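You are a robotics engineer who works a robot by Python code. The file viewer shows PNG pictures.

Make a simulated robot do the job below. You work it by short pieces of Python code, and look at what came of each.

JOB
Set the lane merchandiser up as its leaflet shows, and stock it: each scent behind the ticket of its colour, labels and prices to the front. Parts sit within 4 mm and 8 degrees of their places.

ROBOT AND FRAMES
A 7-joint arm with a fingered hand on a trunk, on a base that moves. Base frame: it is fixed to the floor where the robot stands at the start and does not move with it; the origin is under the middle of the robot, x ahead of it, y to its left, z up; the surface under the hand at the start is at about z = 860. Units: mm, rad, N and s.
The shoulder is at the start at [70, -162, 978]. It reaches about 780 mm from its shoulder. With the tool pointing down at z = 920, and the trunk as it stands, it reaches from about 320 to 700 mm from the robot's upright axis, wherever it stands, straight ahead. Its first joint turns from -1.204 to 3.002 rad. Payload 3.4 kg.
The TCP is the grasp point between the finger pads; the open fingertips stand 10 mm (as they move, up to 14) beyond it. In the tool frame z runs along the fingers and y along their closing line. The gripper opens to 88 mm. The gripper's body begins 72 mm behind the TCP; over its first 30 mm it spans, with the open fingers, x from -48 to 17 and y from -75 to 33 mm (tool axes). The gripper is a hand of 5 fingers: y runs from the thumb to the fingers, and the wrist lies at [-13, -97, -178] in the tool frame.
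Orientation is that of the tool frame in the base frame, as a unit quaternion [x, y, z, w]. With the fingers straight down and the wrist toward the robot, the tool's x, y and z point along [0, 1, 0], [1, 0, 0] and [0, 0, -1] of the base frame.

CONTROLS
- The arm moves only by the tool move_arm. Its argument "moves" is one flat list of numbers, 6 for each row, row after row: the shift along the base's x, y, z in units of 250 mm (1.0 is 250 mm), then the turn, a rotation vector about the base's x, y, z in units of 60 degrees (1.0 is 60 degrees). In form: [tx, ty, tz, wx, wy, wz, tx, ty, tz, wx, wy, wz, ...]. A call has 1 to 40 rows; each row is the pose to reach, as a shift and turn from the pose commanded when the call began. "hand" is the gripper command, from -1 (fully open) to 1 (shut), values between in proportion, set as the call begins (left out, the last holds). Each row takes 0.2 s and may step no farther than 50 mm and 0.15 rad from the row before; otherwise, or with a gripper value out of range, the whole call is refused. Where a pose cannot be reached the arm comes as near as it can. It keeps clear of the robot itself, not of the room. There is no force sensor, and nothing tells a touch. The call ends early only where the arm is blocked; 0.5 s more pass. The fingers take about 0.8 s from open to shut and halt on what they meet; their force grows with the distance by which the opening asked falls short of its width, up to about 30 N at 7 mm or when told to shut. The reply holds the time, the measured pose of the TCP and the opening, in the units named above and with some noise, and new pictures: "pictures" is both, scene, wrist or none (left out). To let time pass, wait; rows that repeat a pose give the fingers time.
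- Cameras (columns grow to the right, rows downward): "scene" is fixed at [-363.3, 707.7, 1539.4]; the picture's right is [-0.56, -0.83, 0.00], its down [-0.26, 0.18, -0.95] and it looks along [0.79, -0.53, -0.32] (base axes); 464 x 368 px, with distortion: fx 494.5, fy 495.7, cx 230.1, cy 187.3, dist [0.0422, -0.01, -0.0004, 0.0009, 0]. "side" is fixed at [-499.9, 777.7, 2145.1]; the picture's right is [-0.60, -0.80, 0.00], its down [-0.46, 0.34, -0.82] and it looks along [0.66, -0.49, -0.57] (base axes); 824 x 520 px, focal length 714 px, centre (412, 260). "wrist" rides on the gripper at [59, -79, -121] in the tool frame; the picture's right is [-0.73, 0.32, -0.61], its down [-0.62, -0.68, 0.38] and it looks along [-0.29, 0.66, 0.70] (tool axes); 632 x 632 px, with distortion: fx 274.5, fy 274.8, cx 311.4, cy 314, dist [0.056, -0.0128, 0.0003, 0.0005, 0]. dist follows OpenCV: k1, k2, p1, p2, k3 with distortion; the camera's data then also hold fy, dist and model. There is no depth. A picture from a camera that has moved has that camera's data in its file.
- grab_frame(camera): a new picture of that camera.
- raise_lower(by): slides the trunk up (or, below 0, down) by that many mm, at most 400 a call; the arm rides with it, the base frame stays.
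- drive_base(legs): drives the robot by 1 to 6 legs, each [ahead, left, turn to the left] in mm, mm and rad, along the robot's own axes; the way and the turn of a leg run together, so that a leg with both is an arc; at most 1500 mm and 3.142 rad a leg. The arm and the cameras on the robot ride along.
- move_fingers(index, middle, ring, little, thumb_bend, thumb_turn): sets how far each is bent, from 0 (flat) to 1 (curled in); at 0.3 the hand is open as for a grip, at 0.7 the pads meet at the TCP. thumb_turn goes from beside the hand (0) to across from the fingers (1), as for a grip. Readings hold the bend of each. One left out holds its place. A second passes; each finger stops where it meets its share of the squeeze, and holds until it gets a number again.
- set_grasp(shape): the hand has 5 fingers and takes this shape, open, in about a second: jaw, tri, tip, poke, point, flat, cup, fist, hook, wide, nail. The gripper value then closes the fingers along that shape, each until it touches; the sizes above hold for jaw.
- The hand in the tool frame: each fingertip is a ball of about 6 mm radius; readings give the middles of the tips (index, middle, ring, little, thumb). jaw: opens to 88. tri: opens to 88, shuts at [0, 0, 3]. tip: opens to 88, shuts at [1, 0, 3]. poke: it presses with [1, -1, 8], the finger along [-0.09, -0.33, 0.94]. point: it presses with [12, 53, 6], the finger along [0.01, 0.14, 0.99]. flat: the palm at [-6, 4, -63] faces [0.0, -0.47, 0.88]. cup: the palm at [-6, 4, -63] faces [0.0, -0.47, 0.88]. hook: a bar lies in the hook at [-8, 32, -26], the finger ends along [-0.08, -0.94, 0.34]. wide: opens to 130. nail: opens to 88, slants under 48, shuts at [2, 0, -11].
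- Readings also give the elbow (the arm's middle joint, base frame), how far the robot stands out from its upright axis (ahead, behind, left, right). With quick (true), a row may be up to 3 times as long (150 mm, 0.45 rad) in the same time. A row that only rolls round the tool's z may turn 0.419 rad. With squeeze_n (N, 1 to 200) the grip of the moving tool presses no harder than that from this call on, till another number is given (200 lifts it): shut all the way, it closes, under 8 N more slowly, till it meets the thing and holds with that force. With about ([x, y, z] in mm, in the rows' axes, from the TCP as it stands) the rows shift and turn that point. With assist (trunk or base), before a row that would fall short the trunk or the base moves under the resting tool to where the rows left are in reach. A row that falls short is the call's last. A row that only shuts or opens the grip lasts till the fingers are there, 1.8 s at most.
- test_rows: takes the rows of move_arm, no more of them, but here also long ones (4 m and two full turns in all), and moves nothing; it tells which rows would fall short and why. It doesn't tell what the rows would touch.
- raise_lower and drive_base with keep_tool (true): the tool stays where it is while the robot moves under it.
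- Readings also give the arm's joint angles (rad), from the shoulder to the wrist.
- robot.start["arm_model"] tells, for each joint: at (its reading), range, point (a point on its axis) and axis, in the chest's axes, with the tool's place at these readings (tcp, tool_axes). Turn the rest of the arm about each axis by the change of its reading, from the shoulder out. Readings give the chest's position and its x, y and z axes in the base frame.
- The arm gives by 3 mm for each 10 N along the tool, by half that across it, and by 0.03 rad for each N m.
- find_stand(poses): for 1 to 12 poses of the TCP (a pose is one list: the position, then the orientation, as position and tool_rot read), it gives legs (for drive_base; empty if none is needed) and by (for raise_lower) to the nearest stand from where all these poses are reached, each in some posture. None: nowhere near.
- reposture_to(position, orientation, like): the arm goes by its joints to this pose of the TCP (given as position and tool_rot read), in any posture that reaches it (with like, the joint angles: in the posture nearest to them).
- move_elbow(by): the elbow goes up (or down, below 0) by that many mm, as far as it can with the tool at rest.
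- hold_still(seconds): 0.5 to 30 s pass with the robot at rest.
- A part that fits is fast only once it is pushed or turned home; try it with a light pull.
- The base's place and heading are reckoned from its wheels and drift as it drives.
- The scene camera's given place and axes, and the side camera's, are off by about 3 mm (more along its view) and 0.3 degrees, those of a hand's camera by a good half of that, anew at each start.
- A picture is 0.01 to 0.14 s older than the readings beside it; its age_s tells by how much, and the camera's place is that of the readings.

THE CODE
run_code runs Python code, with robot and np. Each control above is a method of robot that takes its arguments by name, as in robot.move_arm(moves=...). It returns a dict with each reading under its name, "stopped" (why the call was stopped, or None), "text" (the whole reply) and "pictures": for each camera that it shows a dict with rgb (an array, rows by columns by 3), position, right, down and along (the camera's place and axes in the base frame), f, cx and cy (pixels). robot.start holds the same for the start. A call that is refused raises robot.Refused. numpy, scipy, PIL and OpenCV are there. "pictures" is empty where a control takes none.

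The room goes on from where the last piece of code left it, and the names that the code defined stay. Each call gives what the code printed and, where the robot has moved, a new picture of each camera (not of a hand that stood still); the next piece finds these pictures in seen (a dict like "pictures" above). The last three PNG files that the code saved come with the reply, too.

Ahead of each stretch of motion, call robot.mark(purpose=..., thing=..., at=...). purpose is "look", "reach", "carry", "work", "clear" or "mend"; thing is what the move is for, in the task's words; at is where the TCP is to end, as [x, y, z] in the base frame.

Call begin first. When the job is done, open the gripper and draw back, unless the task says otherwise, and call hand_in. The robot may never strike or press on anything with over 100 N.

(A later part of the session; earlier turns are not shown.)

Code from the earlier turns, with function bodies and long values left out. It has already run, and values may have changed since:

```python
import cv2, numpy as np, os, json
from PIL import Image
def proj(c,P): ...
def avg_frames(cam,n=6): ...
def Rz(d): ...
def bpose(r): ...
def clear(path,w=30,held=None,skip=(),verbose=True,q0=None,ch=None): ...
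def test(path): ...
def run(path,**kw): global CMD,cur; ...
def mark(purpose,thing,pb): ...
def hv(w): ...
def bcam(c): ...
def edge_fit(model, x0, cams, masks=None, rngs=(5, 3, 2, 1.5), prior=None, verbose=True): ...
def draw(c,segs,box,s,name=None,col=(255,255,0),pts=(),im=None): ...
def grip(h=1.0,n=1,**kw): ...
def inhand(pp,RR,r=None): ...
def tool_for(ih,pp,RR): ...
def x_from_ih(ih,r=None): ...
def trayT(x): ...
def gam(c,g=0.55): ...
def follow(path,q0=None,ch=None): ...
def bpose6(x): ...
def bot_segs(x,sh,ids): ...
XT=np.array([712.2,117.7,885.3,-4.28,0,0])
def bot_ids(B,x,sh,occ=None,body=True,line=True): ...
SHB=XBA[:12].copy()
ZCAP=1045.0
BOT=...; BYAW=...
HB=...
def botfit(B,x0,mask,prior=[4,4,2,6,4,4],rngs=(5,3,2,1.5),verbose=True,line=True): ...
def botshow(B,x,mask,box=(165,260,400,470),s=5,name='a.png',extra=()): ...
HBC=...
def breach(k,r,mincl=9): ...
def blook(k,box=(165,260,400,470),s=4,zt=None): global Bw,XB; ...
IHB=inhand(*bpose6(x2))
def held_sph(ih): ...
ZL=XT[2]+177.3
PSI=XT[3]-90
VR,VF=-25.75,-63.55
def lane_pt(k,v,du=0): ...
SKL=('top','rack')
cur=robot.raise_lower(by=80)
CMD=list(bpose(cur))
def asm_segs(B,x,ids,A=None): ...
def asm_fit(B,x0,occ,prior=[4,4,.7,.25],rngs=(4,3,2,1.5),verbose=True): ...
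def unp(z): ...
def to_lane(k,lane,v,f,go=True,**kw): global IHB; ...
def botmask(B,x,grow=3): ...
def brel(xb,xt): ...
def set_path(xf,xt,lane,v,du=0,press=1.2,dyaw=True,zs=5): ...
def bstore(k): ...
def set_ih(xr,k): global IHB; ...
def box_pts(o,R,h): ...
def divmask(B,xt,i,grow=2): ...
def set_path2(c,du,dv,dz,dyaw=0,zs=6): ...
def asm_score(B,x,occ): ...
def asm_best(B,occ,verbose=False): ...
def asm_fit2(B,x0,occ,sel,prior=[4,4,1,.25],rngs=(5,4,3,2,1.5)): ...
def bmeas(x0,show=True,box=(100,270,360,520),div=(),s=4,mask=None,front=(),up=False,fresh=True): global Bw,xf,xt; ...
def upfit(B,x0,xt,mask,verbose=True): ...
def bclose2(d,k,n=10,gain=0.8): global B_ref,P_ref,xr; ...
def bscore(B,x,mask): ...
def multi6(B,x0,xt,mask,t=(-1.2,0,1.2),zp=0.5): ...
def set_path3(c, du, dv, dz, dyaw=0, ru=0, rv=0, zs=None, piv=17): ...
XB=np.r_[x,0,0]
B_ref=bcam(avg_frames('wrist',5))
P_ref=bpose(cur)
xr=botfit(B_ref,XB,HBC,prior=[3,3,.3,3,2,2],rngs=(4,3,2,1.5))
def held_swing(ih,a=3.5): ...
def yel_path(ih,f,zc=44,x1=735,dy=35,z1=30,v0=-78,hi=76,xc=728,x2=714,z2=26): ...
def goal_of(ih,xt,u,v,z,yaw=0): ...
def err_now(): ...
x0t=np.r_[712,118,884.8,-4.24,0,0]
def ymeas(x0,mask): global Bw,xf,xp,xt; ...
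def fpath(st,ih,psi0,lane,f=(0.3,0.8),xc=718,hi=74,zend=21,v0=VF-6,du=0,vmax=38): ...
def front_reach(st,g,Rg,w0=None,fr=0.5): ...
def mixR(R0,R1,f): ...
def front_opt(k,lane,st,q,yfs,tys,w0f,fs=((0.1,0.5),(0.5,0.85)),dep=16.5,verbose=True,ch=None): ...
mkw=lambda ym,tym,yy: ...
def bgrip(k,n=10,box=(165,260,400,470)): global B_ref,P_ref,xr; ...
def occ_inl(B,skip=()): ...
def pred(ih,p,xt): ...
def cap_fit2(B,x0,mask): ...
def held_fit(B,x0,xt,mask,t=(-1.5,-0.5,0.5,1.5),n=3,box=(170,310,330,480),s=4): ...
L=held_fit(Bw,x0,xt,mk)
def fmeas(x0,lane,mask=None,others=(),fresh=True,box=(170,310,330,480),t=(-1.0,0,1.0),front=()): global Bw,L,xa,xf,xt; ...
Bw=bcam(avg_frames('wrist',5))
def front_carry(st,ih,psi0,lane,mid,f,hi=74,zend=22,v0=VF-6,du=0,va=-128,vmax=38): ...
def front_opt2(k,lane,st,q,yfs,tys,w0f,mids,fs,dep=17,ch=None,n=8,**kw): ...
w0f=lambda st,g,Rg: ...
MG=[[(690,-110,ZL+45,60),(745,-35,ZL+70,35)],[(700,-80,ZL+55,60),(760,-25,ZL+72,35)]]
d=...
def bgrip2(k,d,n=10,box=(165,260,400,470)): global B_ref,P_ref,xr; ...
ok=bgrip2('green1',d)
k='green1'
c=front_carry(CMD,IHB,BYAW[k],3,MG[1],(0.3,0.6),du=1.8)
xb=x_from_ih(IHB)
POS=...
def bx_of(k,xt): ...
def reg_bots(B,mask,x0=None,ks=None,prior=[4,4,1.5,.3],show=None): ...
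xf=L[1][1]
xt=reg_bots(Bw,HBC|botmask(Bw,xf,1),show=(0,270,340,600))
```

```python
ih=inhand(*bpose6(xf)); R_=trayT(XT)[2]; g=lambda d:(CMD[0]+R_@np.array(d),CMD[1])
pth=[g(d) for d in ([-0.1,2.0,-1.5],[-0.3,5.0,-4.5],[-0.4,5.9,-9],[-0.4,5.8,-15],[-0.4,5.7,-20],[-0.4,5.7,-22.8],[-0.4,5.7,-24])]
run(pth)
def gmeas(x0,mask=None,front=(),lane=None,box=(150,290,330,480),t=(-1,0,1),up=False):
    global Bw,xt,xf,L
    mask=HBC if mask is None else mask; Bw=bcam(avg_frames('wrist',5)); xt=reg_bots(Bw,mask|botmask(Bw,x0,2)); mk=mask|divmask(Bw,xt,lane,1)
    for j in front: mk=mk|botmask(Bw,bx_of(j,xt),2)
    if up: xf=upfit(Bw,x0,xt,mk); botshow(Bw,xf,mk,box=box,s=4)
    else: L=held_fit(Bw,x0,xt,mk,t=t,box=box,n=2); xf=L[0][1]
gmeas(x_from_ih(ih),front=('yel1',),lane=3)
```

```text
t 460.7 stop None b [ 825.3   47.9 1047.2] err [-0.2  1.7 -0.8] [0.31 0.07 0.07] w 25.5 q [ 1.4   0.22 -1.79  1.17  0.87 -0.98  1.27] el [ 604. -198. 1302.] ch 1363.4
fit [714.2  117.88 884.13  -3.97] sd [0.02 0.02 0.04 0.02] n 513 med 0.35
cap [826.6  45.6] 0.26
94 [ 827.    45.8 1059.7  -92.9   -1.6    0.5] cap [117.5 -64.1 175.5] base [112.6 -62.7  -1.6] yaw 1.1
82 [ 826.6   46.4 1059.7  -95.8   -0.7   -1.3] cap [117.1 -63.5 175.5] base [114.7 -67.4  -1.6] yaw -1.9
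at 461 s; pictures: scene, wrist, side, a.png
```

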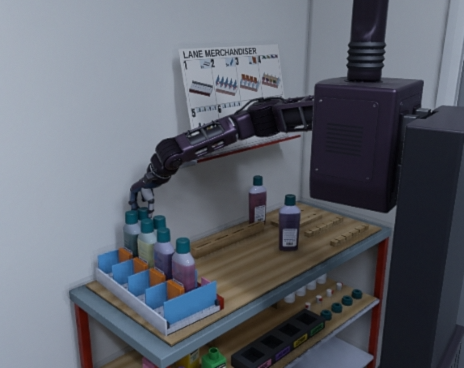

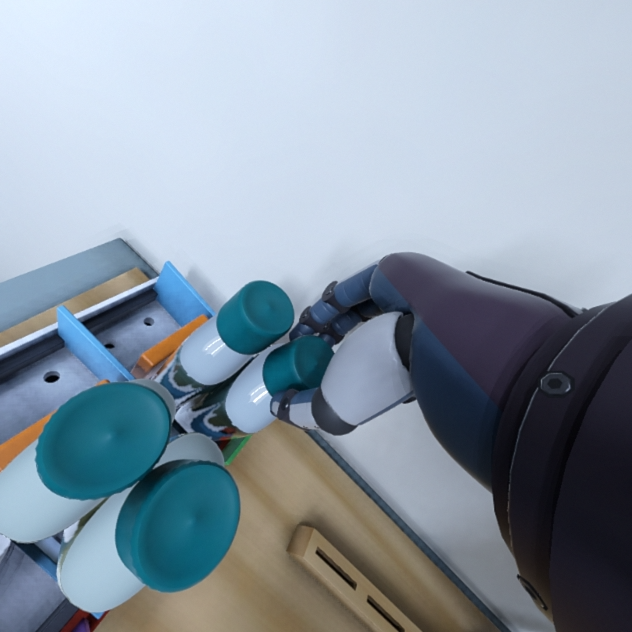

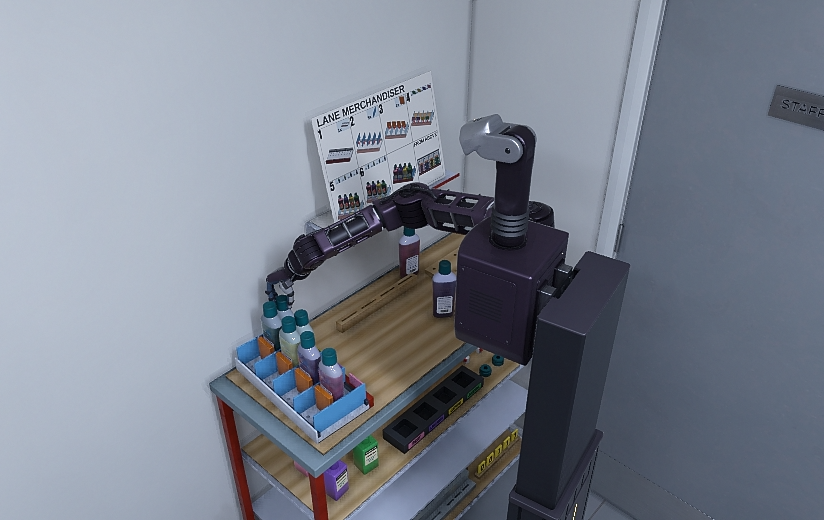

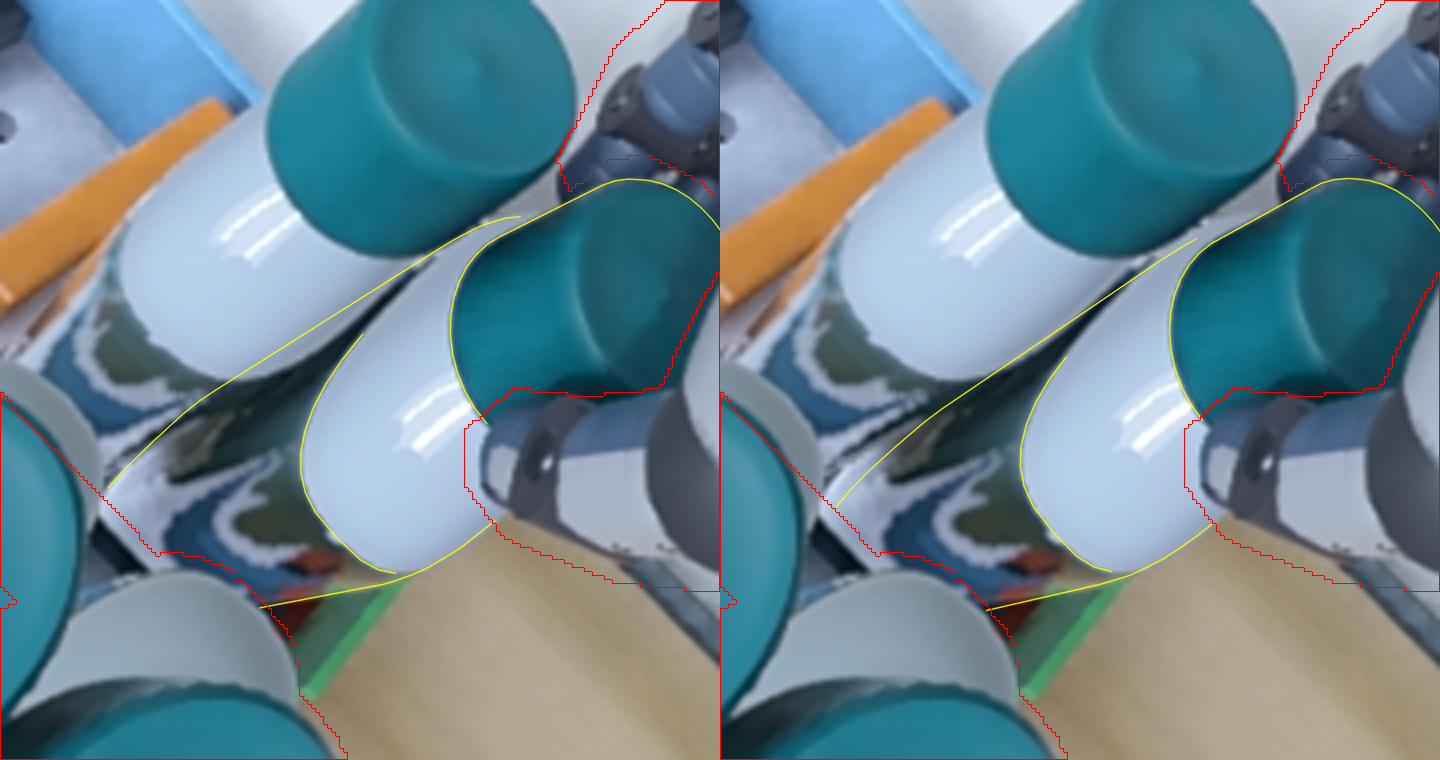

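```python
mark('clear','Jasmine bottle',CMD[0]+[0,0,40]); grip(hv(52))
gmeas(np.r_[826,46,1061.5,-93.3,0,0],mask=HB,front=('yel1',),lane=3,up=True); bstore('green1'); r_=brel(xf,xt); POS['green1']=(r_[1][0],r_[1][1],r_[2])
w0f=lambda st,g,Rg:[(np.r_[st[0][:2]+[-3,-4],1096],st[1],20),(np.array([715,-75,1094.]),mixR(st[1],Rg,0.35),60)]
MP=[[(655,-130,ZL+45,60)]]
o=front_opt2('purp1',1,CMD,None,(6,12,18),(0,10,20),w0f,MP,((0.4,),(0.7,)))
```

```text
t 462.9 stop None b [ 824.5   46.7 1048. ] err [-0.9  0.5 -0. ] [0.31 0.07 0.07] w 52.7 q [ 1.4   0.22 -1.79  1.18  0.86 -0.98  1.27] el [ 603. -198. 1307.] ch 1363.5
  tips [[6.6, 31.4, 4.0], [-7.2, 31.6, 2.3], [-21.5, -5.6, -45.7], [-29.9, -7.0, -51.1], [0.1, -32.6, 2.7]] [0.46, 0.47, 0.95, 0.97, 0.46, 0.99]
fit [713.17 118.82 884.11  -3.96] sd [0.02 0.02 0.04 0.02] n 547 med 0.31
[(89, [116.5, -62.6], 1.5), (88, [116.5, -62.6], 1.4), (88, [116.5, -62.7], 0.9), (36, [118.2, -66.5], -4.5), (31, [119.2, -66.0], -0.6), (28, [116.1, -66.1], -2.4)]
green1 [823.   46.4] -92.7
0.8 (12, 64, 20, 0, (0.4,)) | cl 10 ledge m 0.31 dq 0.41 n 14 | cl 16 div1 m 0.37 dq 0.40 n 12 | cl 10 yel1 m 0.29 dq 0.11 n 7
0.65 (6, 58, 20, 0, (0.4,)) | cl 9 ledge m 0.37 dq 0.42 n 14 | cl 16 div1 m 0.33 dq 0.40 n 12 | cl 12 yel1 m 0.18 dq 0.10 n 7
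0.6 (18, 70, 10, 0, (0.4,)) | cl 13 ledge m 0.40 dq 0.43 n 14 | cl 16 div1 m 0.35 dq 0.36 n 12 | cl 8 purp2 m 0.22 dq 0.10 n 7
0.6 (18, 70, 10, 0, (0.7,)) | cl 13 ledge m 0.40 dq 0.43 n 14 | cl 24 div1 m 0.30 dq 0.48 n 11 | cl 8 purp2 m 0.21 dq 0.10 n 7
0.6 (18, 70, 20, 0, (0.4,)) | cl 11 ledge m 0.23 dq 0.41 n 14 | cl 16 div1 m 0.28 dq 0.40 n 12 | cl 8 purp2 m 0.40 dq 0.12 n 7
0.6 (18, 70, 20, 0, (0.7,)) | cl 11 ledge m 0.23 dq 0.41 n 14 | cl 24 div1 m 0.29 dq 0.48 n 11 | cl 8 purp2 m 0.38 dq 0.11 n 7
0.55 (12, 64, 20, 0, (0.7,)) | cl 10 ledge m 0.31 dq 0.41 n 14 | cl 24 div1 m 0.32 dq 0.50 n 11 | cl 10 yel1 m 0.27 dq 0.11 n 7
0.45 (12, 64, 10, 0, (0.4,)) | cl 12 ledge m 0.39 dq 0.41 n 14 | cl 16 div1 m 0.26 dq 0.36 n 12 | cl 11 purp2 m 0.14 dq 0.10 n 7
at 463 s; pictures: scene, wrist, side, a.png
```

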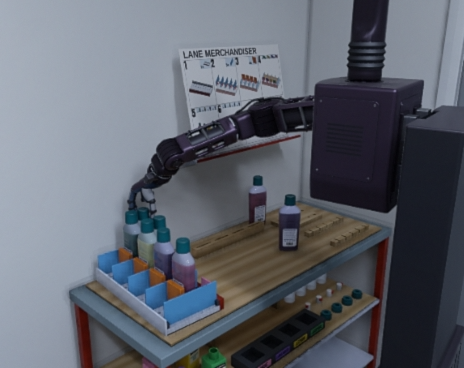

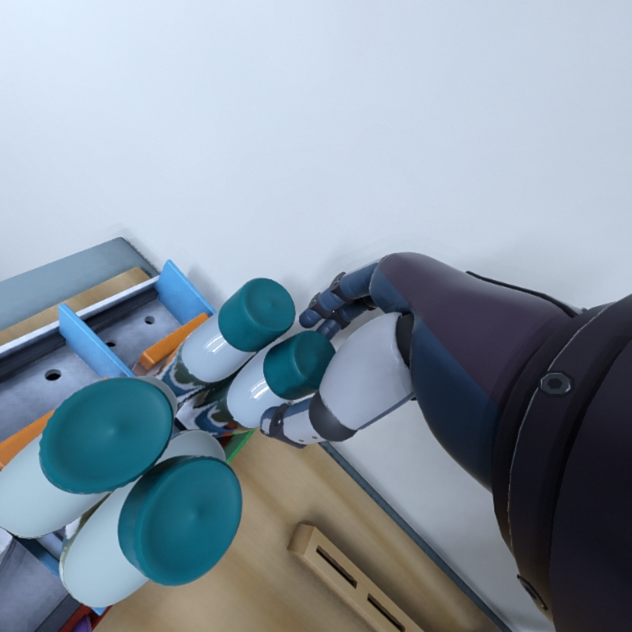

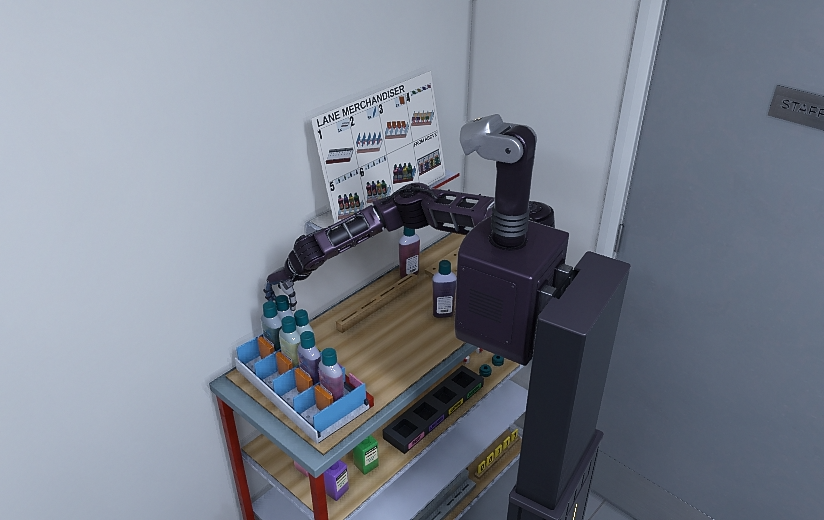

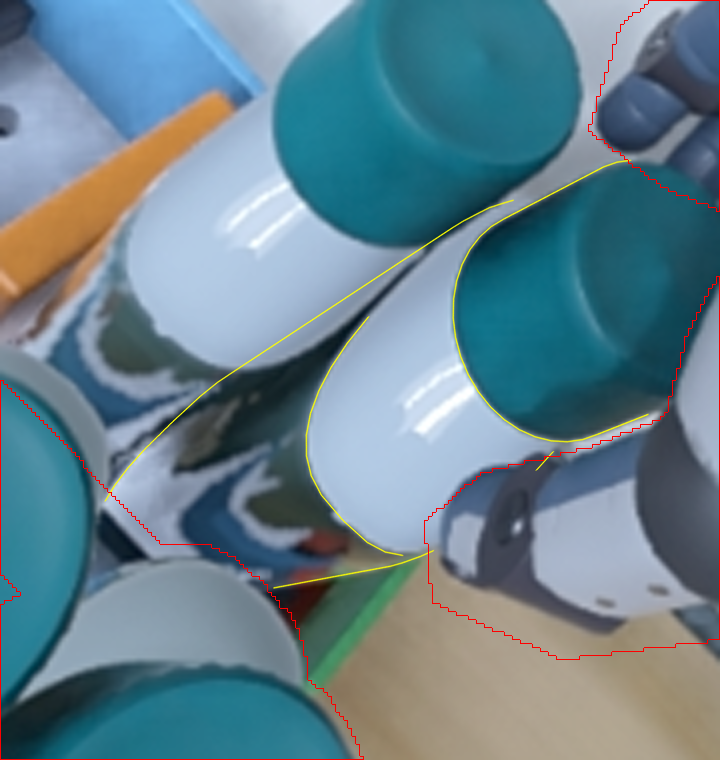

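```python
best=[]
for xw,yw,fr in ((700,-55,0.2),(690,-70,0.35),(690,-70,0.1)):
    print(xw,yw,fr); w0f=lambda st,g,Rg:[(np.r_[st[0][:2]+[-3,-3],1096],st[1],20),(np.array([xw,yw,1094.]),mixR(st[1],Rg,fr),60)]
    o=front_opt2('purp1',1,CMD,None,(8,12),(16,22,28),w0f,[[(650,-130,ZL+48,60)],[(660,-100,ZL+60,50)]],((0.4,),(0.55,)),n=4); best+=o[:2]
best.sort(key=lambda x:-x[0])
```

```text
700 -55 0.2
0.64 (8, 60, 16, 0, (0.4,)) | cl 25 green1 m 0.32 dq 0.48 n 14 | cl 16 div1 m 0.32 dq 0.40 n 12 | cl 12 yel1 m 0.18 dq 0.10 n 7
0.64 (8, 60, 16, 0, (0.55,)) | cl 25 green1 m 0.32 dq 0.48 n 14 | cl 23 div1 m 0.30 dq 0.47 n 11 | cl 12 yel1 m 0.18 dq 0.12 n 7
0.64 (8, 60, 16, 1, (0.4,)) | cl 25 green1 m 0.32 dq 0.48 n 14 | cl 16 div1 m 0.33 dq 0.36 n 12 | cl 12 yel1 m 0.19 dq 0.10 n 7
0.64 (8, 60, 16, 1, (0.55,)) | cl 25 green1 m 0.32 dq 0.48 n 14 | cl 23 div1 m 0.32 dq 0.42 n 11 | cl 12 yel1 m 0.19 dq 0.11 n 7
690 -70 0.35
0.73 (8, 60, 22, 0, (0.4,)) | cl 25 green1 m 0.33 dq 0.46 n 14 | cl 16 div1 m 0.36 dq 0.44 n 12 | cl 11 yel1 m 0.26 dq 0.11 n 7
0.73 (8, 60, 22, 1, (0.4,)) | cl 25 green1 m 0.33 dq 0.46 n 14 | cl 16 div1 m 0.37 dq 0.43 n 12 | cl 11 yel1 m 0.27 dq 0.11 n 7
0.73 (8, 60, 22, 1, (0.55,)) | cl 25 green1 m 0.33 dq 0.46 n 14 | cl 23 div1 m 0.34 dq 0.44 n 11 | cl 11 yel1 m 0.26 dq 0.13 n 7
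0.73 (12, 64, 16, 0, (0.4,)) | cl 25 green1 m 0.37 dq 0.46 n 14 | cl 16 div1 m 0.36 dq 0.39 n 12 | cl 11 yel1 m 0.24 dq 0.11 n 7
690 -70 0.1
0.32 (12, 64, 22, 0, (0.4,)) | cl 26 green1 m 0.27 dq 0.55 n 14 | cl 16 div1 m 0.34 dq 0.46 n 12 | cl 10 yel1 m 0.37 dq 0.12 n 7
0.32 (12, 64, 22, 0, (0.55,)) | cl 26 green1 m 0.27 dq 0.55 n 14 | cl 23 div1 m 0.35 dq 0.49 n 11 | cl 10 yel1 m 0.36 dq 0.14 n 7
0.32 (12, 64, 22, 1, (0.4,)) | cl 26 green1 m 0.27 dq 0.55 n 14 | cl 16 div1 m 0.34 dq 0.52 n 12 | cl 10 yel1 m 0.38 dq 0.11 n 7
0.32 (12, 64, 22, 1, (0.55,)) | cl 26 green1 m 0.27 dq 0.55 n 14 | cl 23 div1 m 0.35 dq 0.49 n 11 | cl 10 yel1 m 0.37 dq 0.13 n 7
at 463 s; pictures: none, as the robot has not moved
```

```python
best=[]
for xw,yw,fr in ((685,-70,0.5),(680,-70,0.65),(680,-70,0.8)):
    print(xw,yw,fr); w0f=lambda st,g,Rg:[(np.r_[st[0][:2]+[-3,-3],1096],st[1],20),(np.array([xw,yw,1094.]),mixR(st[1],Rg,fr),60)]
    o=front_opt2('purp1',1,CMD,None,(9,12),(17,21),w0f,[[(660,-100,ZL+60,50)]],((0.5,),),n=4); best+=o[:2]
best.sort(key=lambda x:-x[0]); r=best[0][5]; print(best[0][1])
for (p,R),f in zip(r,follow(r)): print(p.round(),np.round(f[0],2),round(f[1],2),round(f[3],2),f[2].round())
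```

```text
685 -70 0.5
0.9 (9, 61, 21, 0, (0.5,)) | cl 22 green1 m 0.33 dq 0.37 n 15 | cl 21 div1 m 0.35 dq 0.41 n 11 | cl 11 yel1 m 0.25 dq 0.13 n 7
0.9 (12, 64, 17, 0, (0.5,)) | cl 22 green1 m 0.37 dq 0.37 n 15 | cl 21 div1 m 0.36 dq 0.38 n 11 | cl 11 yel1 m 0.24 dq 0.13 n 7
0.8 (12, 64, 21, 0, (0.5,)) | cl 22 green1 m 0.29 dq 0.37 n 15 | cl 21 div1 m 0.35 dq 0.41 n 11 | cl 10 yel1 m 0.30 dq 0.13 n 7
0.7 (9, 61, 17, 0, (0.5,)) | cl 22 green1 m 0.40 dq 0.36 n 15 | cl 21 div1 m 0.34 dq 0.39 n 11 | cl 11 yel1 m 0.19 dq 0.12 n 7
680 -70 0.65
0.9 (9, 61, 21, 0, (0.5,)) | cl 22 green1 m 0.32 dq 0.31 n 15 | cl 21 div1 m 0.35 dq 0.39 n 11 | cl 11 yel1 m 0.23 dq 0.13 n 7
0.85 (12, 64, 17, 0, (0.5,)) | cl 22 green1 m 0.36 dq 0.31 n 15 | cl 21 div1 m 0.36 dq 0.37 n 11 | cl 11 yel1 m 0.22 dq 0.13 n 7
0.8 (12, 64, 21, 0, (0.5,)) | cl 22 green1 m 0.28 dq 0.31 n 15 | cl 21 div1 m 0.34 dq 0.39 n 11 | cl 10 yel1 m 0.28 dq 0.13 n 7
0.65 (9, 61, 17, 0, (0.5,)) | cl 22 green1 m 0.40 dq 0.31 n 15 | cl 21 div1 m 0.34 dq 0.38 n 11 | cl 11 yel1 m 0.18 dq 0.12 n 7
680 -70 0.8
0.8 (12, 64, 21, 0, (0.5,)) | cl 22 green1 m 0.27 dq 0.32 n 16 | cl 21 div1 m 0.33 dq 0.37 n 11 | cl 10 yel1 m 0.26 dq 0.13 n 7
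0.8 (9, 61, 21, 0, (0.5,)) | cl 22 green1 m 0.31 dq 0.31 n 16 | cl 21 div1 m 0.35 dq 0.37 n 11 | cl 11 yel1 m 0.21 dq 0.13 n 7
0.75 (12, 64, 17, 0, (0.5,)) | cl 22 green1 m 0.35 dq 0.31 n 16 | cl 21 div1 m 0.36 dq 0.36 n 11 | cl 11 yel1 m 0.20 dq 0.13 n 7
0.55 (9, 61, 17, 0, (0.5,)) | cl 22 green1 m 0.40 dq 0.29 n 16 | cl 21 div1 m 0.32 dq 0.37 n 11 | cl 11 yel1 m 0.16 dq 0.12 n 7
(9, 61, 21, 0, (0.5,))
[ 825.   46. 1055.] [ 1.41  0.24 -1.78  1.19  0.88 -0.99  1.26] 0.43 0.01 [ 605. -201. 1308.]
[ 824.   45. 1073.] [ 1.44  0.25 -1.77  1.23  0.9  -1.02  1.26] 0.39 0.04 [ 607. -206. 1319.]
[ 812.   35. 1095.] [ 1.49  0.33 -1.76  1.36  0.93 -1.05  1.25] 0.36 0.13 [ 608. -229. 1333.]
[ 782.   10. 1095.] [ 1.49  0.48 -1.76  1.57  0.92 -1.01  1.23] 0.41 0.21 [ 602. -275. 1335.]
[ 751.  -15. 1095.] [ 1.49  0.62 -1.77  1.75  0.93 -0.95  1.18] 0.47 0.17 [ 589. -317. 1336.]
[ 721.  -41. 1094.] [ 1.49  0.76 -1.78  1.88  0.96 -0.87  1.09] 0.54 0.14 [ 572. -355. 1338.]
[ 696.  -72. 1093.] [ 1.5   0.89 -1.81  1.98  1.04 -0.77  0.95] 0.54 0.15 [ 550. -392. 1340.]
[ 681. -109. 1092.] [ 1.52  1.03 -1.86  2.01  1.18 -0.67  0.71] 0.5 0.23 [ 523. -424. 1345.]
[ 674. -148. 1089.] [ 1.53  1.14 -1.89  1.99  1.41 -0.61  0.39] 0.53 0.32 [ 497. -448. 1349.]
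[ 669. -187. 1087.] [ 1.52  1.24 -1.89  1.93  1.69 -0.61  0.02] 0.58 0.37 [ 473. -467. 1348.]
[ 664. -226. 1084.] [ 1.48  1.32 -1.86  1.86  1.93 -0.68 -0.33] 0.66 0.35 [ 451. -480. 1346.]
[ 658. -265. 1082.] [ 1.44  1.38 -1.82  1.75  2.13 -0.78 -0.62] 0.63 0.29 [ 436. -488. 1345.]
[ 653. -305. 1079.] [ 1.41  1.41 -1.8   1.63  2.28 -0.91 -0.86] 0.51 0.24 [ 426. -492. 1344.]
[ 648. -340. 1077.] [ 1.39  1.42 -1.79  1.49  2.37 -1.04 -1.04] 0.37 0.19 [ 423. -493. 1343.]
[ 644. -358. 1062.] [ 1.34  1.4  -1.81  1.4   2.43 -1.08 -1.16] 0.33 0.12 [ 427. -491. 1339.]
[ 642. -359. 1049.] [ 1.31  1.39 -1.82  1.38  2.46 -1.06 -1.21] 0.35 0.04 [ 430. -490. 1335.]
[ 640. -358. 1037.] [ 1.28  1.37 -1.82  1.37  2.48 -1.04 -1.24] 0.37 0.03 [ 433. -488. 1331.]
[ 639. -357. 1031.] [ 1.27  1.36 -1.83  1.36  2.49 -1.03 -1.26] 0.37 0.02 [ 435. -487. 1329.]
at 463 s; pictures: none, as the robot has not moved
```

```python
mk=HBC|botmask(B_ref,xr,2); x=upfit(B_ref,np.r_[BOT['purp1'],0,BYAW['purp1']],np.r_[0,0,ZCAP-SHB[7]+.5,0,0,0],mk,verbose=False); print(x.round(1))
if np.abs(x[:2]-BOT['purp1']).max()<5: BOT['purp1']=list(x[:2]); BYAW['purp1']=x[3]
w0f=lambda st,g,Rg:[(np.r_[st[0][:2]+[-3,-3],1096],st[1],20),(np.array([684,-70,1094.]),mixR(st[1],Rg,0.55),60)]
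MP=[[(660,-100,ZL+60,50)]]; o=front_opt2('purp1',1,CMD,None,(10,),(20,),w0f,MP,((0.5,),))
if breach('purp1',o[0][5]): d=blook('purp1',box=(165,260,400,500))
```

```text
[ 638.5 -355.5 1045.2  -40.8    0.     0. ]
0.9 (10, 63, 20, 0, (0.5,)) | cl 22 green1 m 0.32 dq 0.35 n 15 | cl 21 div1 m 0.36 dq 0.40 n 11 | cl 11 yel1 m 0.24 dq 0.13 n 7
{'cl': 22, 'k': 'green1', 'm': np.float64(0.32), 'dq': np.float64(0.35), 'q2': np.float64(1.41), 'n': 15, 'qe': array([ 1.26,  1.36, -1.81,  1.36,  2.47, -1.04, -1.27])}
rows 18 clear: hand-green1 6@0, hand-green2 18@0, hand-yel1 23@0, hand-ledge 30@6, hand-wall 34@0, hand-yel2 40@0
  min margin 0.32, max dq 0.35 q end [ 1.26  1.36 -1.81  1.36  2.47 -1.04 -1.27] elbow [ 436. -486. 1328.]
  test: every row is in reach
t 467.5 stop None b [ 637.9 -355.5 1031.2] err [-1.5  0.5  0.4] [-0.03 -0.    0.04] w 56.4 q [ 1.22  1.36 -1.76  1.38  2.44 -1.03 -1.25] el [ 433. -488. 1329.] ch 1367.0
cap [ 637.5 -355.6 1045. ] 0.44
fit [ 636.83 -355.52 1045.1   -40.6 ] sd [0.05 0.11 0.24 0.35] n 133 med 0.2
grip point in tool [-0.2 -0.5  0.2]
at 467 s; pictures: scene, wrist, side, a.png
```

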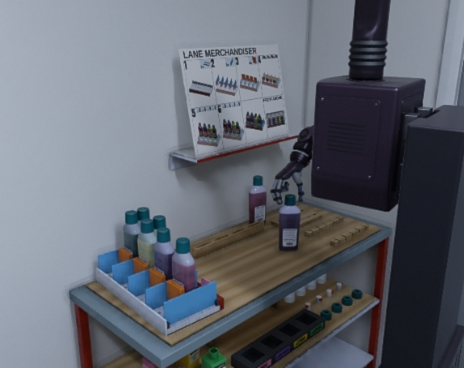

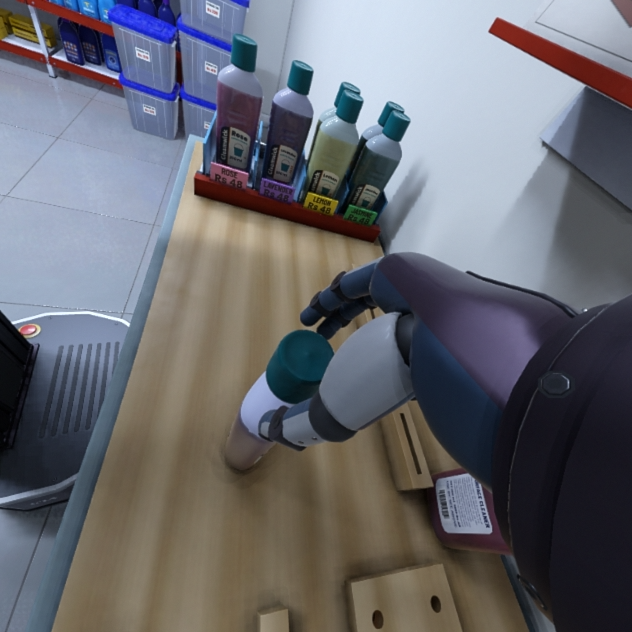

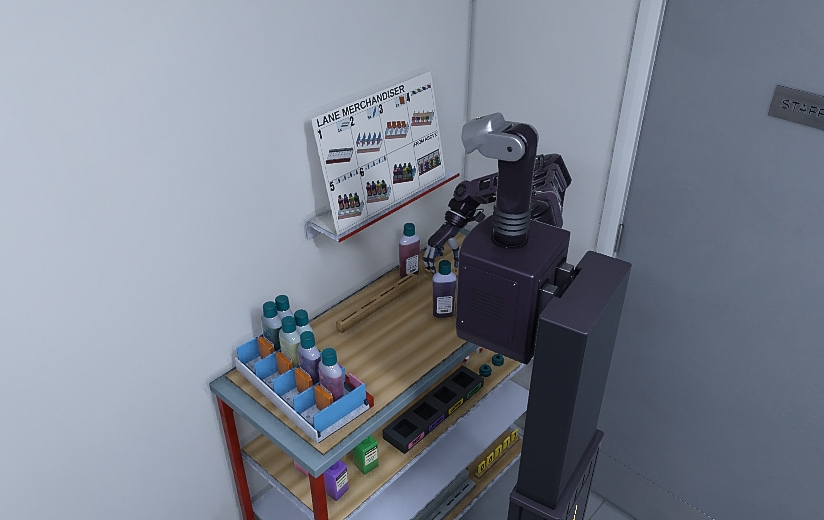

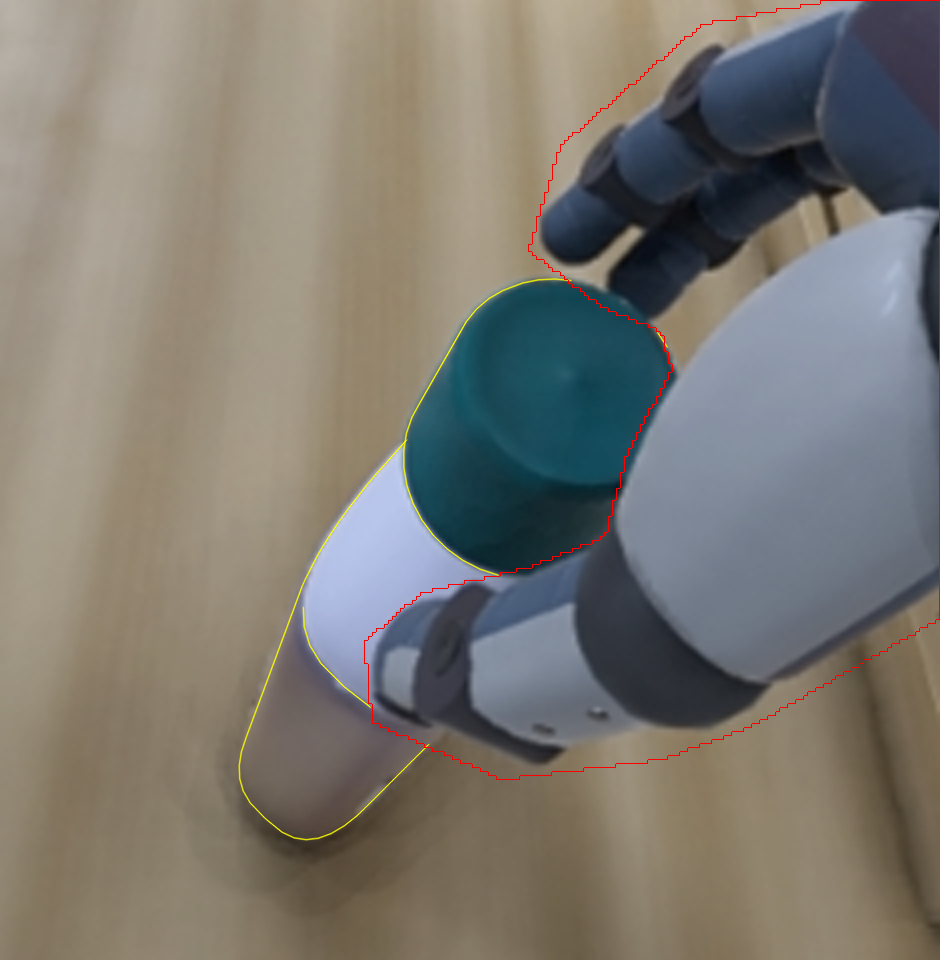

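```python
k='purp1'
if bgrip(k,box=(165,260,400,500)):
    c=front_carry(CMD,IHB,BYAW[k],1,MP[0],(0.5,),du=0,vmax=34); cl=clear(c,28,held_sph(IHB),SKL+(k,)); cl2=clear(c[:-6],28,held_swing(IHB,2),SKL+(k,))
    if cl2>8 and cl>1.5 and test(c):
        mark('carry','Lavender bottle',tool_for(IHB,np.r_[lane_pt(1,VF),ZL],Rz(PSI))[0]); run(c); print(cur['fingertips'])
        xb=x_from_ih(IHB); print(xb.round(1)); gmeas(xb+[0,0,-1,0,0,0],lane=1,box=(180,310,350,500),t=(-1.5,-.5,.5,1.5))
```

```text
t 469.2 stop None b [ 638.  -355.5 1031.1] err [-1.4  0.5  0.3] [-0.03 -0.    0.04] w 27.2 q [ 1.22  1.36 -1.76  1.38  2.44 -1.03 -1.25] el [ 434. -489. 1330.] ch 1367.0
  tips [[7.1, 18.3, 3.5], [-7.2, 18.1, 2.4], [-21.0, -5.5, -48.5], [-29.0, -7.4, -54.4], [-0.4, -22.2, 3.5]] [0.59, 0.58, 0.97, 0.98, 0.56, 1.0]
fit [ 636.27 -356.38 1045.86  -41.62    0.46   -0.23] sd [0.06 0.08 0.06 0.33 0.07 0.05] n 136 med 0.17
[ 636.8 -355.5 1045.1  -40.6    0.     0. ] [ 636.3 -356.4 1045.9  -41.6    0.5   -0.2]
rows 20 clear: held-div2 3@17, held-div1 3@17, held-purp2 8@17, held-tpurp 8@18, held-rail 9@19, held-yel1 10@16
  min margin 0.26, max dq 0.34 q end [ 1.29  0.54 -1.71  1.98  0.54 -1.11  1.81] elbow [ 585. -297. 1285.]
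rows 14 clear: held-div1 17@13, held-div2 19@13, held-tpurp 26@13, held-yel1 29@13, held-tpink 32@13, held-tyel 35@13
  min margin 0.37, max dq 0.34 q end [ 1.42  0.74 -1.69  2.12  0.76 -0.97  1.56] elbow [ 571. -354. 1326.]
  test: every row is in reach
t 473.6 stop None b [ 668.5   49.4 1068.9] err [-0.8 -0.8 -2.3] [ 0.15  0.56 -0.05] w 27.3 q [ 1.32  0.54 -1.74  1.99  0.55 -1.1   1.83] el [ 586. -296. 1291.] ch 1363.2
[[7.1, 18.3, 3.5], [-8.1, 17.8, 3.0], [-20.1, -4.1, -54.1], [-30.8, -4.9, -59.8], [-0.9, -22.2, 1.9]]
[ 666.9   50.2 1083.3  -94.3   -0.6    0.1]
fit [713.24 117.14 884.36  -4.38] sd [0.02 0.04 0.04 0.02] n 579 med 0.25
cap [669.5  49.8] 0.79
86 [ 669.5   49.  1082.3  -91.    -1.5    1.4] cap [-38.4 -71.3 197.9] base [-43.2 -67.3  20.8] yaw 3.3
86 [ 669.5   49.  1082.3  -90.5   -1.4    1.5] cap [-38.4 -71.3 197.9] base [-43.  -67.   20.8] yaw 3.9
85 [ 670.    48.8 1082.3  -90.1   -2.9    2. ] cap [-37.9 -71.5 197.9] base [-47.2 -66.   21. ] yaw 4.3
79 [ 669.5   49.  1082.3  -91.7   -1.6    1.2] cap [-38.4 -71.2 197.9] base [-43.6 -67.8  20.8] yaw 2.6
66 [ 669.5   49.  1082.2  -91.9    0.6    1.8] cap [-38.4 -71.3 197.9] base [-36.9 -65.6  20.7] yaw 2.5
at 474 s; pictures: scene, wrist, side, g.png, a.png
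```

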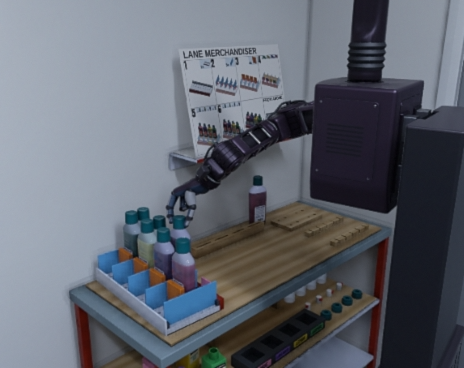

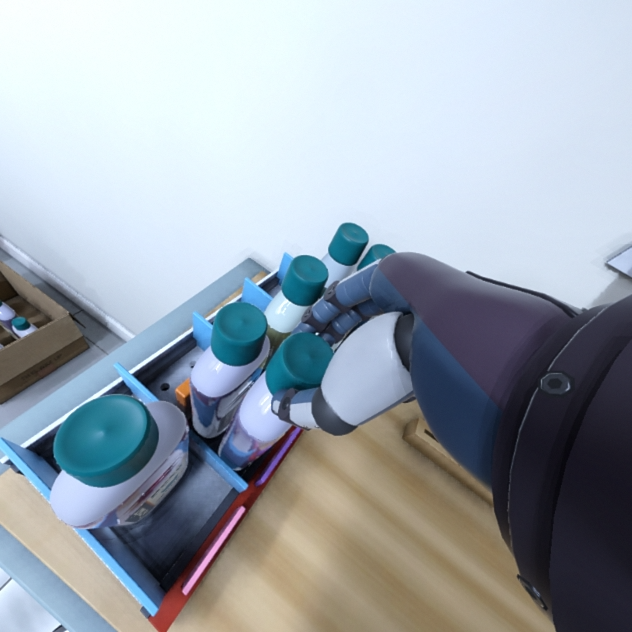

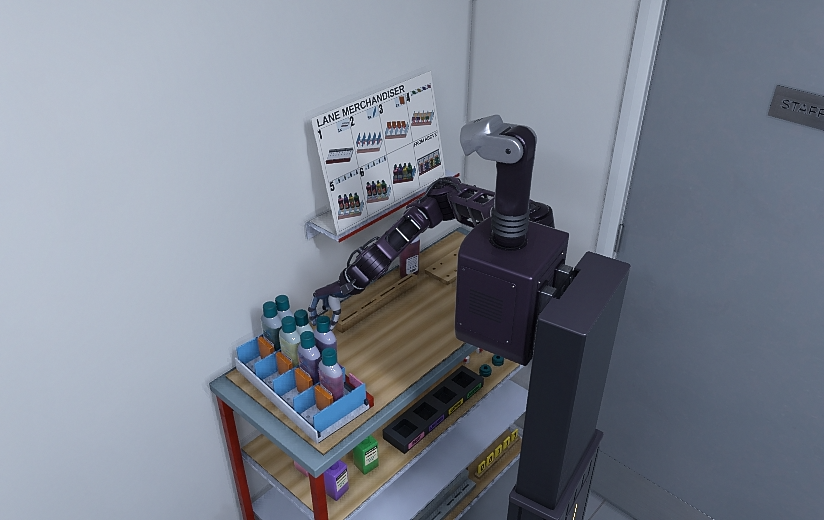

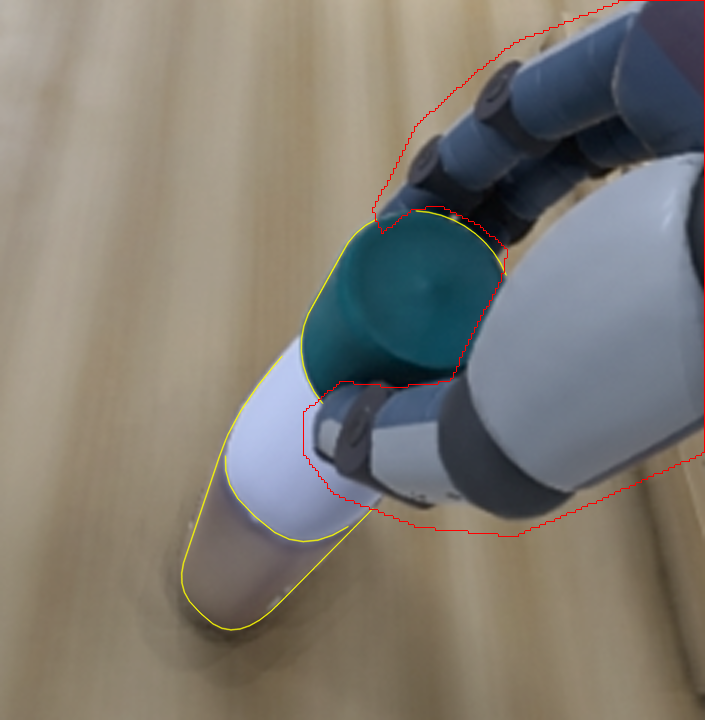

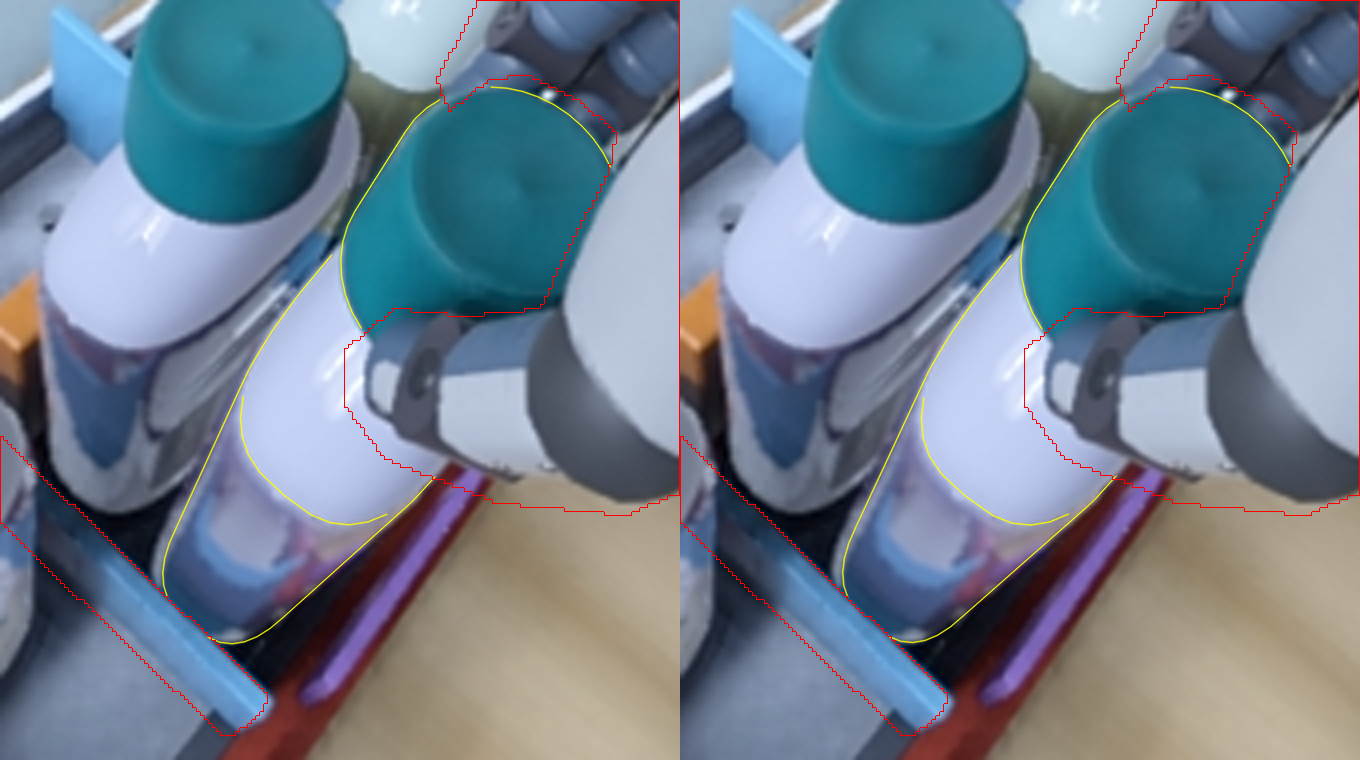

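```python
mk=HBC|divmask(Bw,xt,1,1); LL=[]
for yw in (-97,-94,-91):
    for a in (-2.4,-1.4,-.4):
        for b in (1.0,1.8,2.6):
            x=botfit(Bw,np.r_[669.5,49,1082.3,yw,a,b],mk,prior=[.1,.1,.02,2,2,2],rngs=(1.8,1.5,1.2,1.0),verbose=False); sc=bscore(Bw,x,mk)
            if not any(np.abs(x-y).max()<0.5 for _,y in LL): LL.append((sc,x))
LL.sort(key=lambda a:-a[0])
for sc,x in LL[:6]: print(round(sc),x.round(1),[np.round(a,1) for a in brel(x,xt)])
Image.fromarray(np.hstack([botshow(Bw,x,mk,box=(205,370,305,480),s=6,name=None) for sc,x in LL[:3]])).save('a.png')
Image.fromarray(gam(Bw,.8)['rgb'][370:480,205:305].astype(np.uint8)).resize((800,880),Image.BICUBIC).save('b.png')
```

```text
87 [ 669.4   49.  1082.3  -90.5   -1.4    1.5] [array([-38.5, -71.3, 197.9]), array([-43. , -67. ,  20.8]), np.float64(3.9)]
86 [ 670.1   48.8 1082.3  -90.2   -2.9    1.9] [array([-37.9, -71.4, 197.9]), array([-47.2, -66.1,  21. ]), np.float64(4.2)]
85 [ 669.3   49.  1082.3  -91.1   -1.3    1.4] [array([-38.6, -71.3, 197.9]), array([-42.9, -67.3,  20.8]), np.float64(3.2)]
82 [ 670.    48.9 1082.3  -91.9   -2.9    1.6] [array([-37.9, -71.4, 197.9]), array([-47. , -66.8,  21. ]), np.float64(2.5)]
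81 [ 669.8   48.9 1082.3  -91.3   -2.5    1.6] [array([-38.1, -71.3, 197.9]), array([-46. , -66.9,  20.9]), np.float64(3.1)]
79 [ 669.6   48.7 1082.3  -91.2   -2.1    2.1] [array([-38.3, -71.6, 197.9]), array([-45.2, -65.6,  20.9]), np.float64(3.2)]
at 474 s; pictures: a.png, b.png
```

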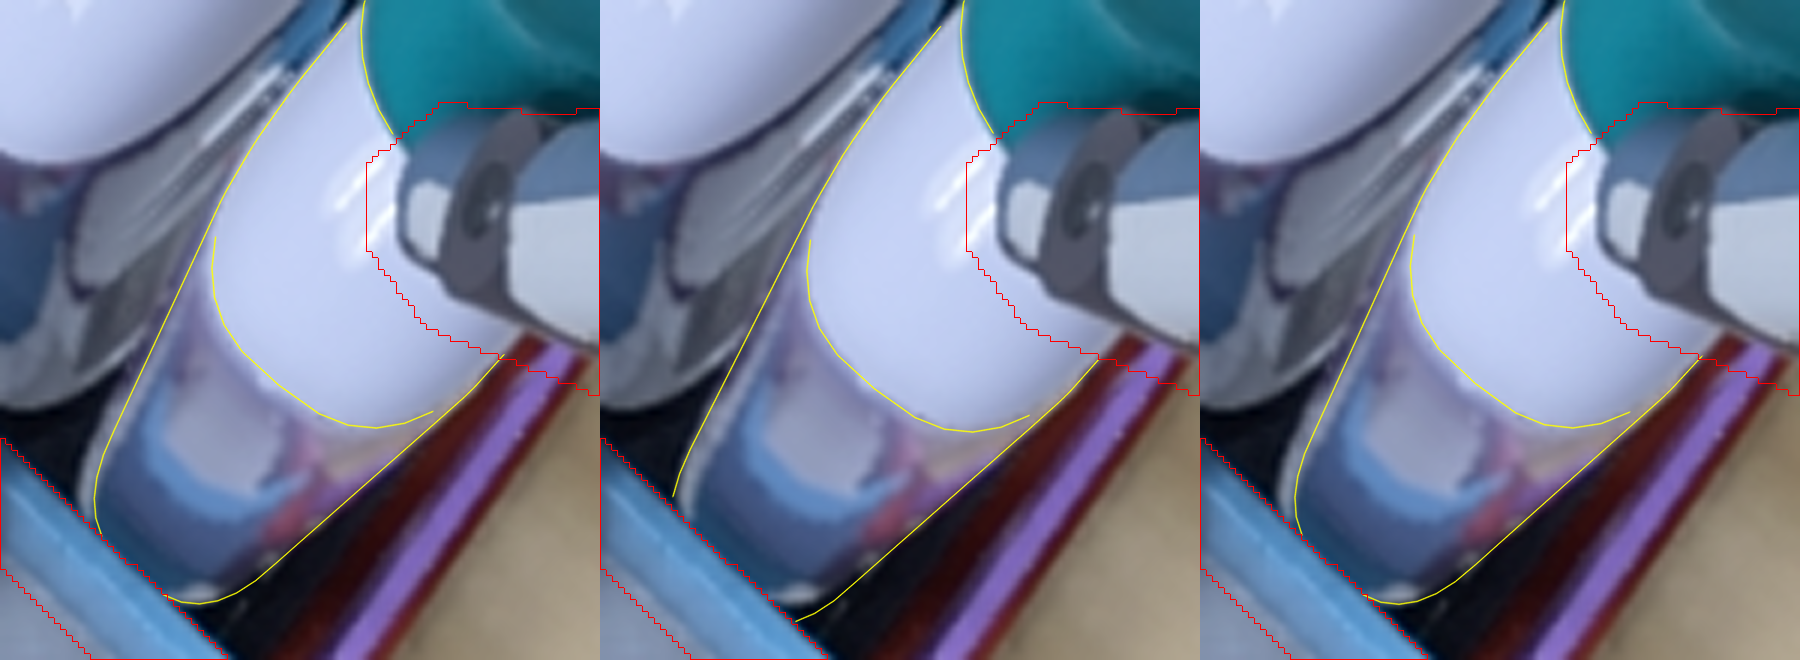

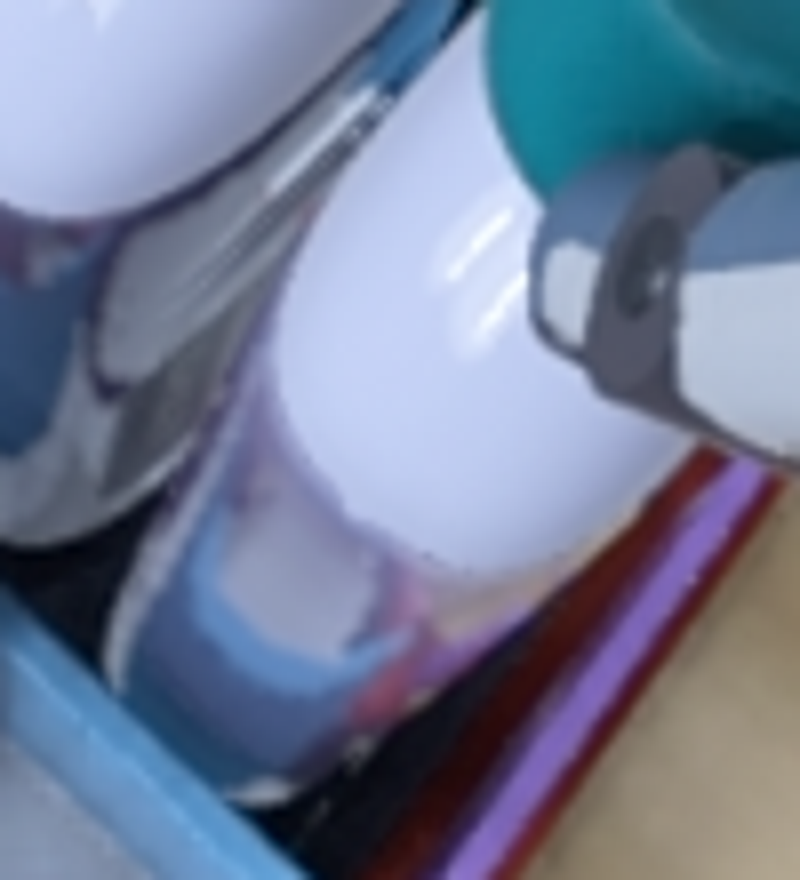

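```python
xf=np.r_[669.5,49,1082.3,-91.3,-1.9,2.1]; ih=inhand(*bpose6(xf))
pth=set_path3(xf,0.2,6.4,-4.0,-2.5,ru=5.2,rv=-5.5); print(pred(ih,bpose(cur),xt),pred(ih,CMD,xt),pred(ih,pth[-1],xt)); print(clear(pth,28,None,('top','purp1')))
run(pth); gmeas(x_from_ih(ih),lane=1,box=(195,320,345,490),t=(-1.2,-.4,.4,1.2))
```

```text
[array([-38.4, -71.3, 197.9]), array([-44.6, -65.1,  20.9]), np.float64(3.1)] [array([-37.9, -70.4, 200.2]), array([-42.3, -64.6,  23.1]), np.float64(3.1)] [array([-38.3, -63.4, 196.2]), array([-36.7, -63.4,  18.9]), np.float64(0.6)]
rows 3 clear: hand-purp2 9@2, hand-yel1 22@2, hand-yel2 35@2, hand-pink1 48@2, hand-green1 97@2, hand-green2 104@2
  min margin 0.22, max dq 0.04 q end [ 1.31  0.49 -1.75  1.98  0.51 -1.19  1.88] elbow [ 592. -280. 1285.]
9.148705193133747
t 475.3 stop None b [ 670.3   56.9 1066.5] err [ 0.5  0.1 -0.6] [ 0.07  0.05 -0.12] w 26.4 q [ 1.31  0.48 -1.74  1.98  0.51 -1.2   1.88] el [ 589. -281. 1284.] ch 1363.2
fit [712.65 116.31 884.22  -4.32] sd [0.02 0.03 0.04 0.01] n 548 med 0.24
cap [669.   54.9] 0.51
88 [ 668.5   54.9 1079.9  -93.2    0.7    0.8] cap [-39.4 -64.6 195.7] base [-37.2 -62.1  18.5] yaw 1.1
84 [ 668.1   54.9 1079.9  -95.6    1.7    0. ] cap [-39.8 -64.6 195.7] base [-34.7 -64.6  18.5] yaw -1.3
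74 [ 669.    54.9 1079.9  -93.2   -0.1    0.8] cap [-38.9 -64.5 195.7] base [-39.1 -62.1  18.5] yaw 1.1
73 [ 668.6   55.2 1079.9  -97.2    0.6   -0.6] cap [-39.3 -64.3 195.7] base [-37.6 -66.2  18.5] yaw -2.9
66 [ 668.3   55.3 1079.9  -97.7    1.1   -0.9] cap [-39.6 -64.2 195.7] base [-36.3 -67.2  18.5] yaw -3.4
at 475 s; pictures: scene, wrist, side, a.png
```

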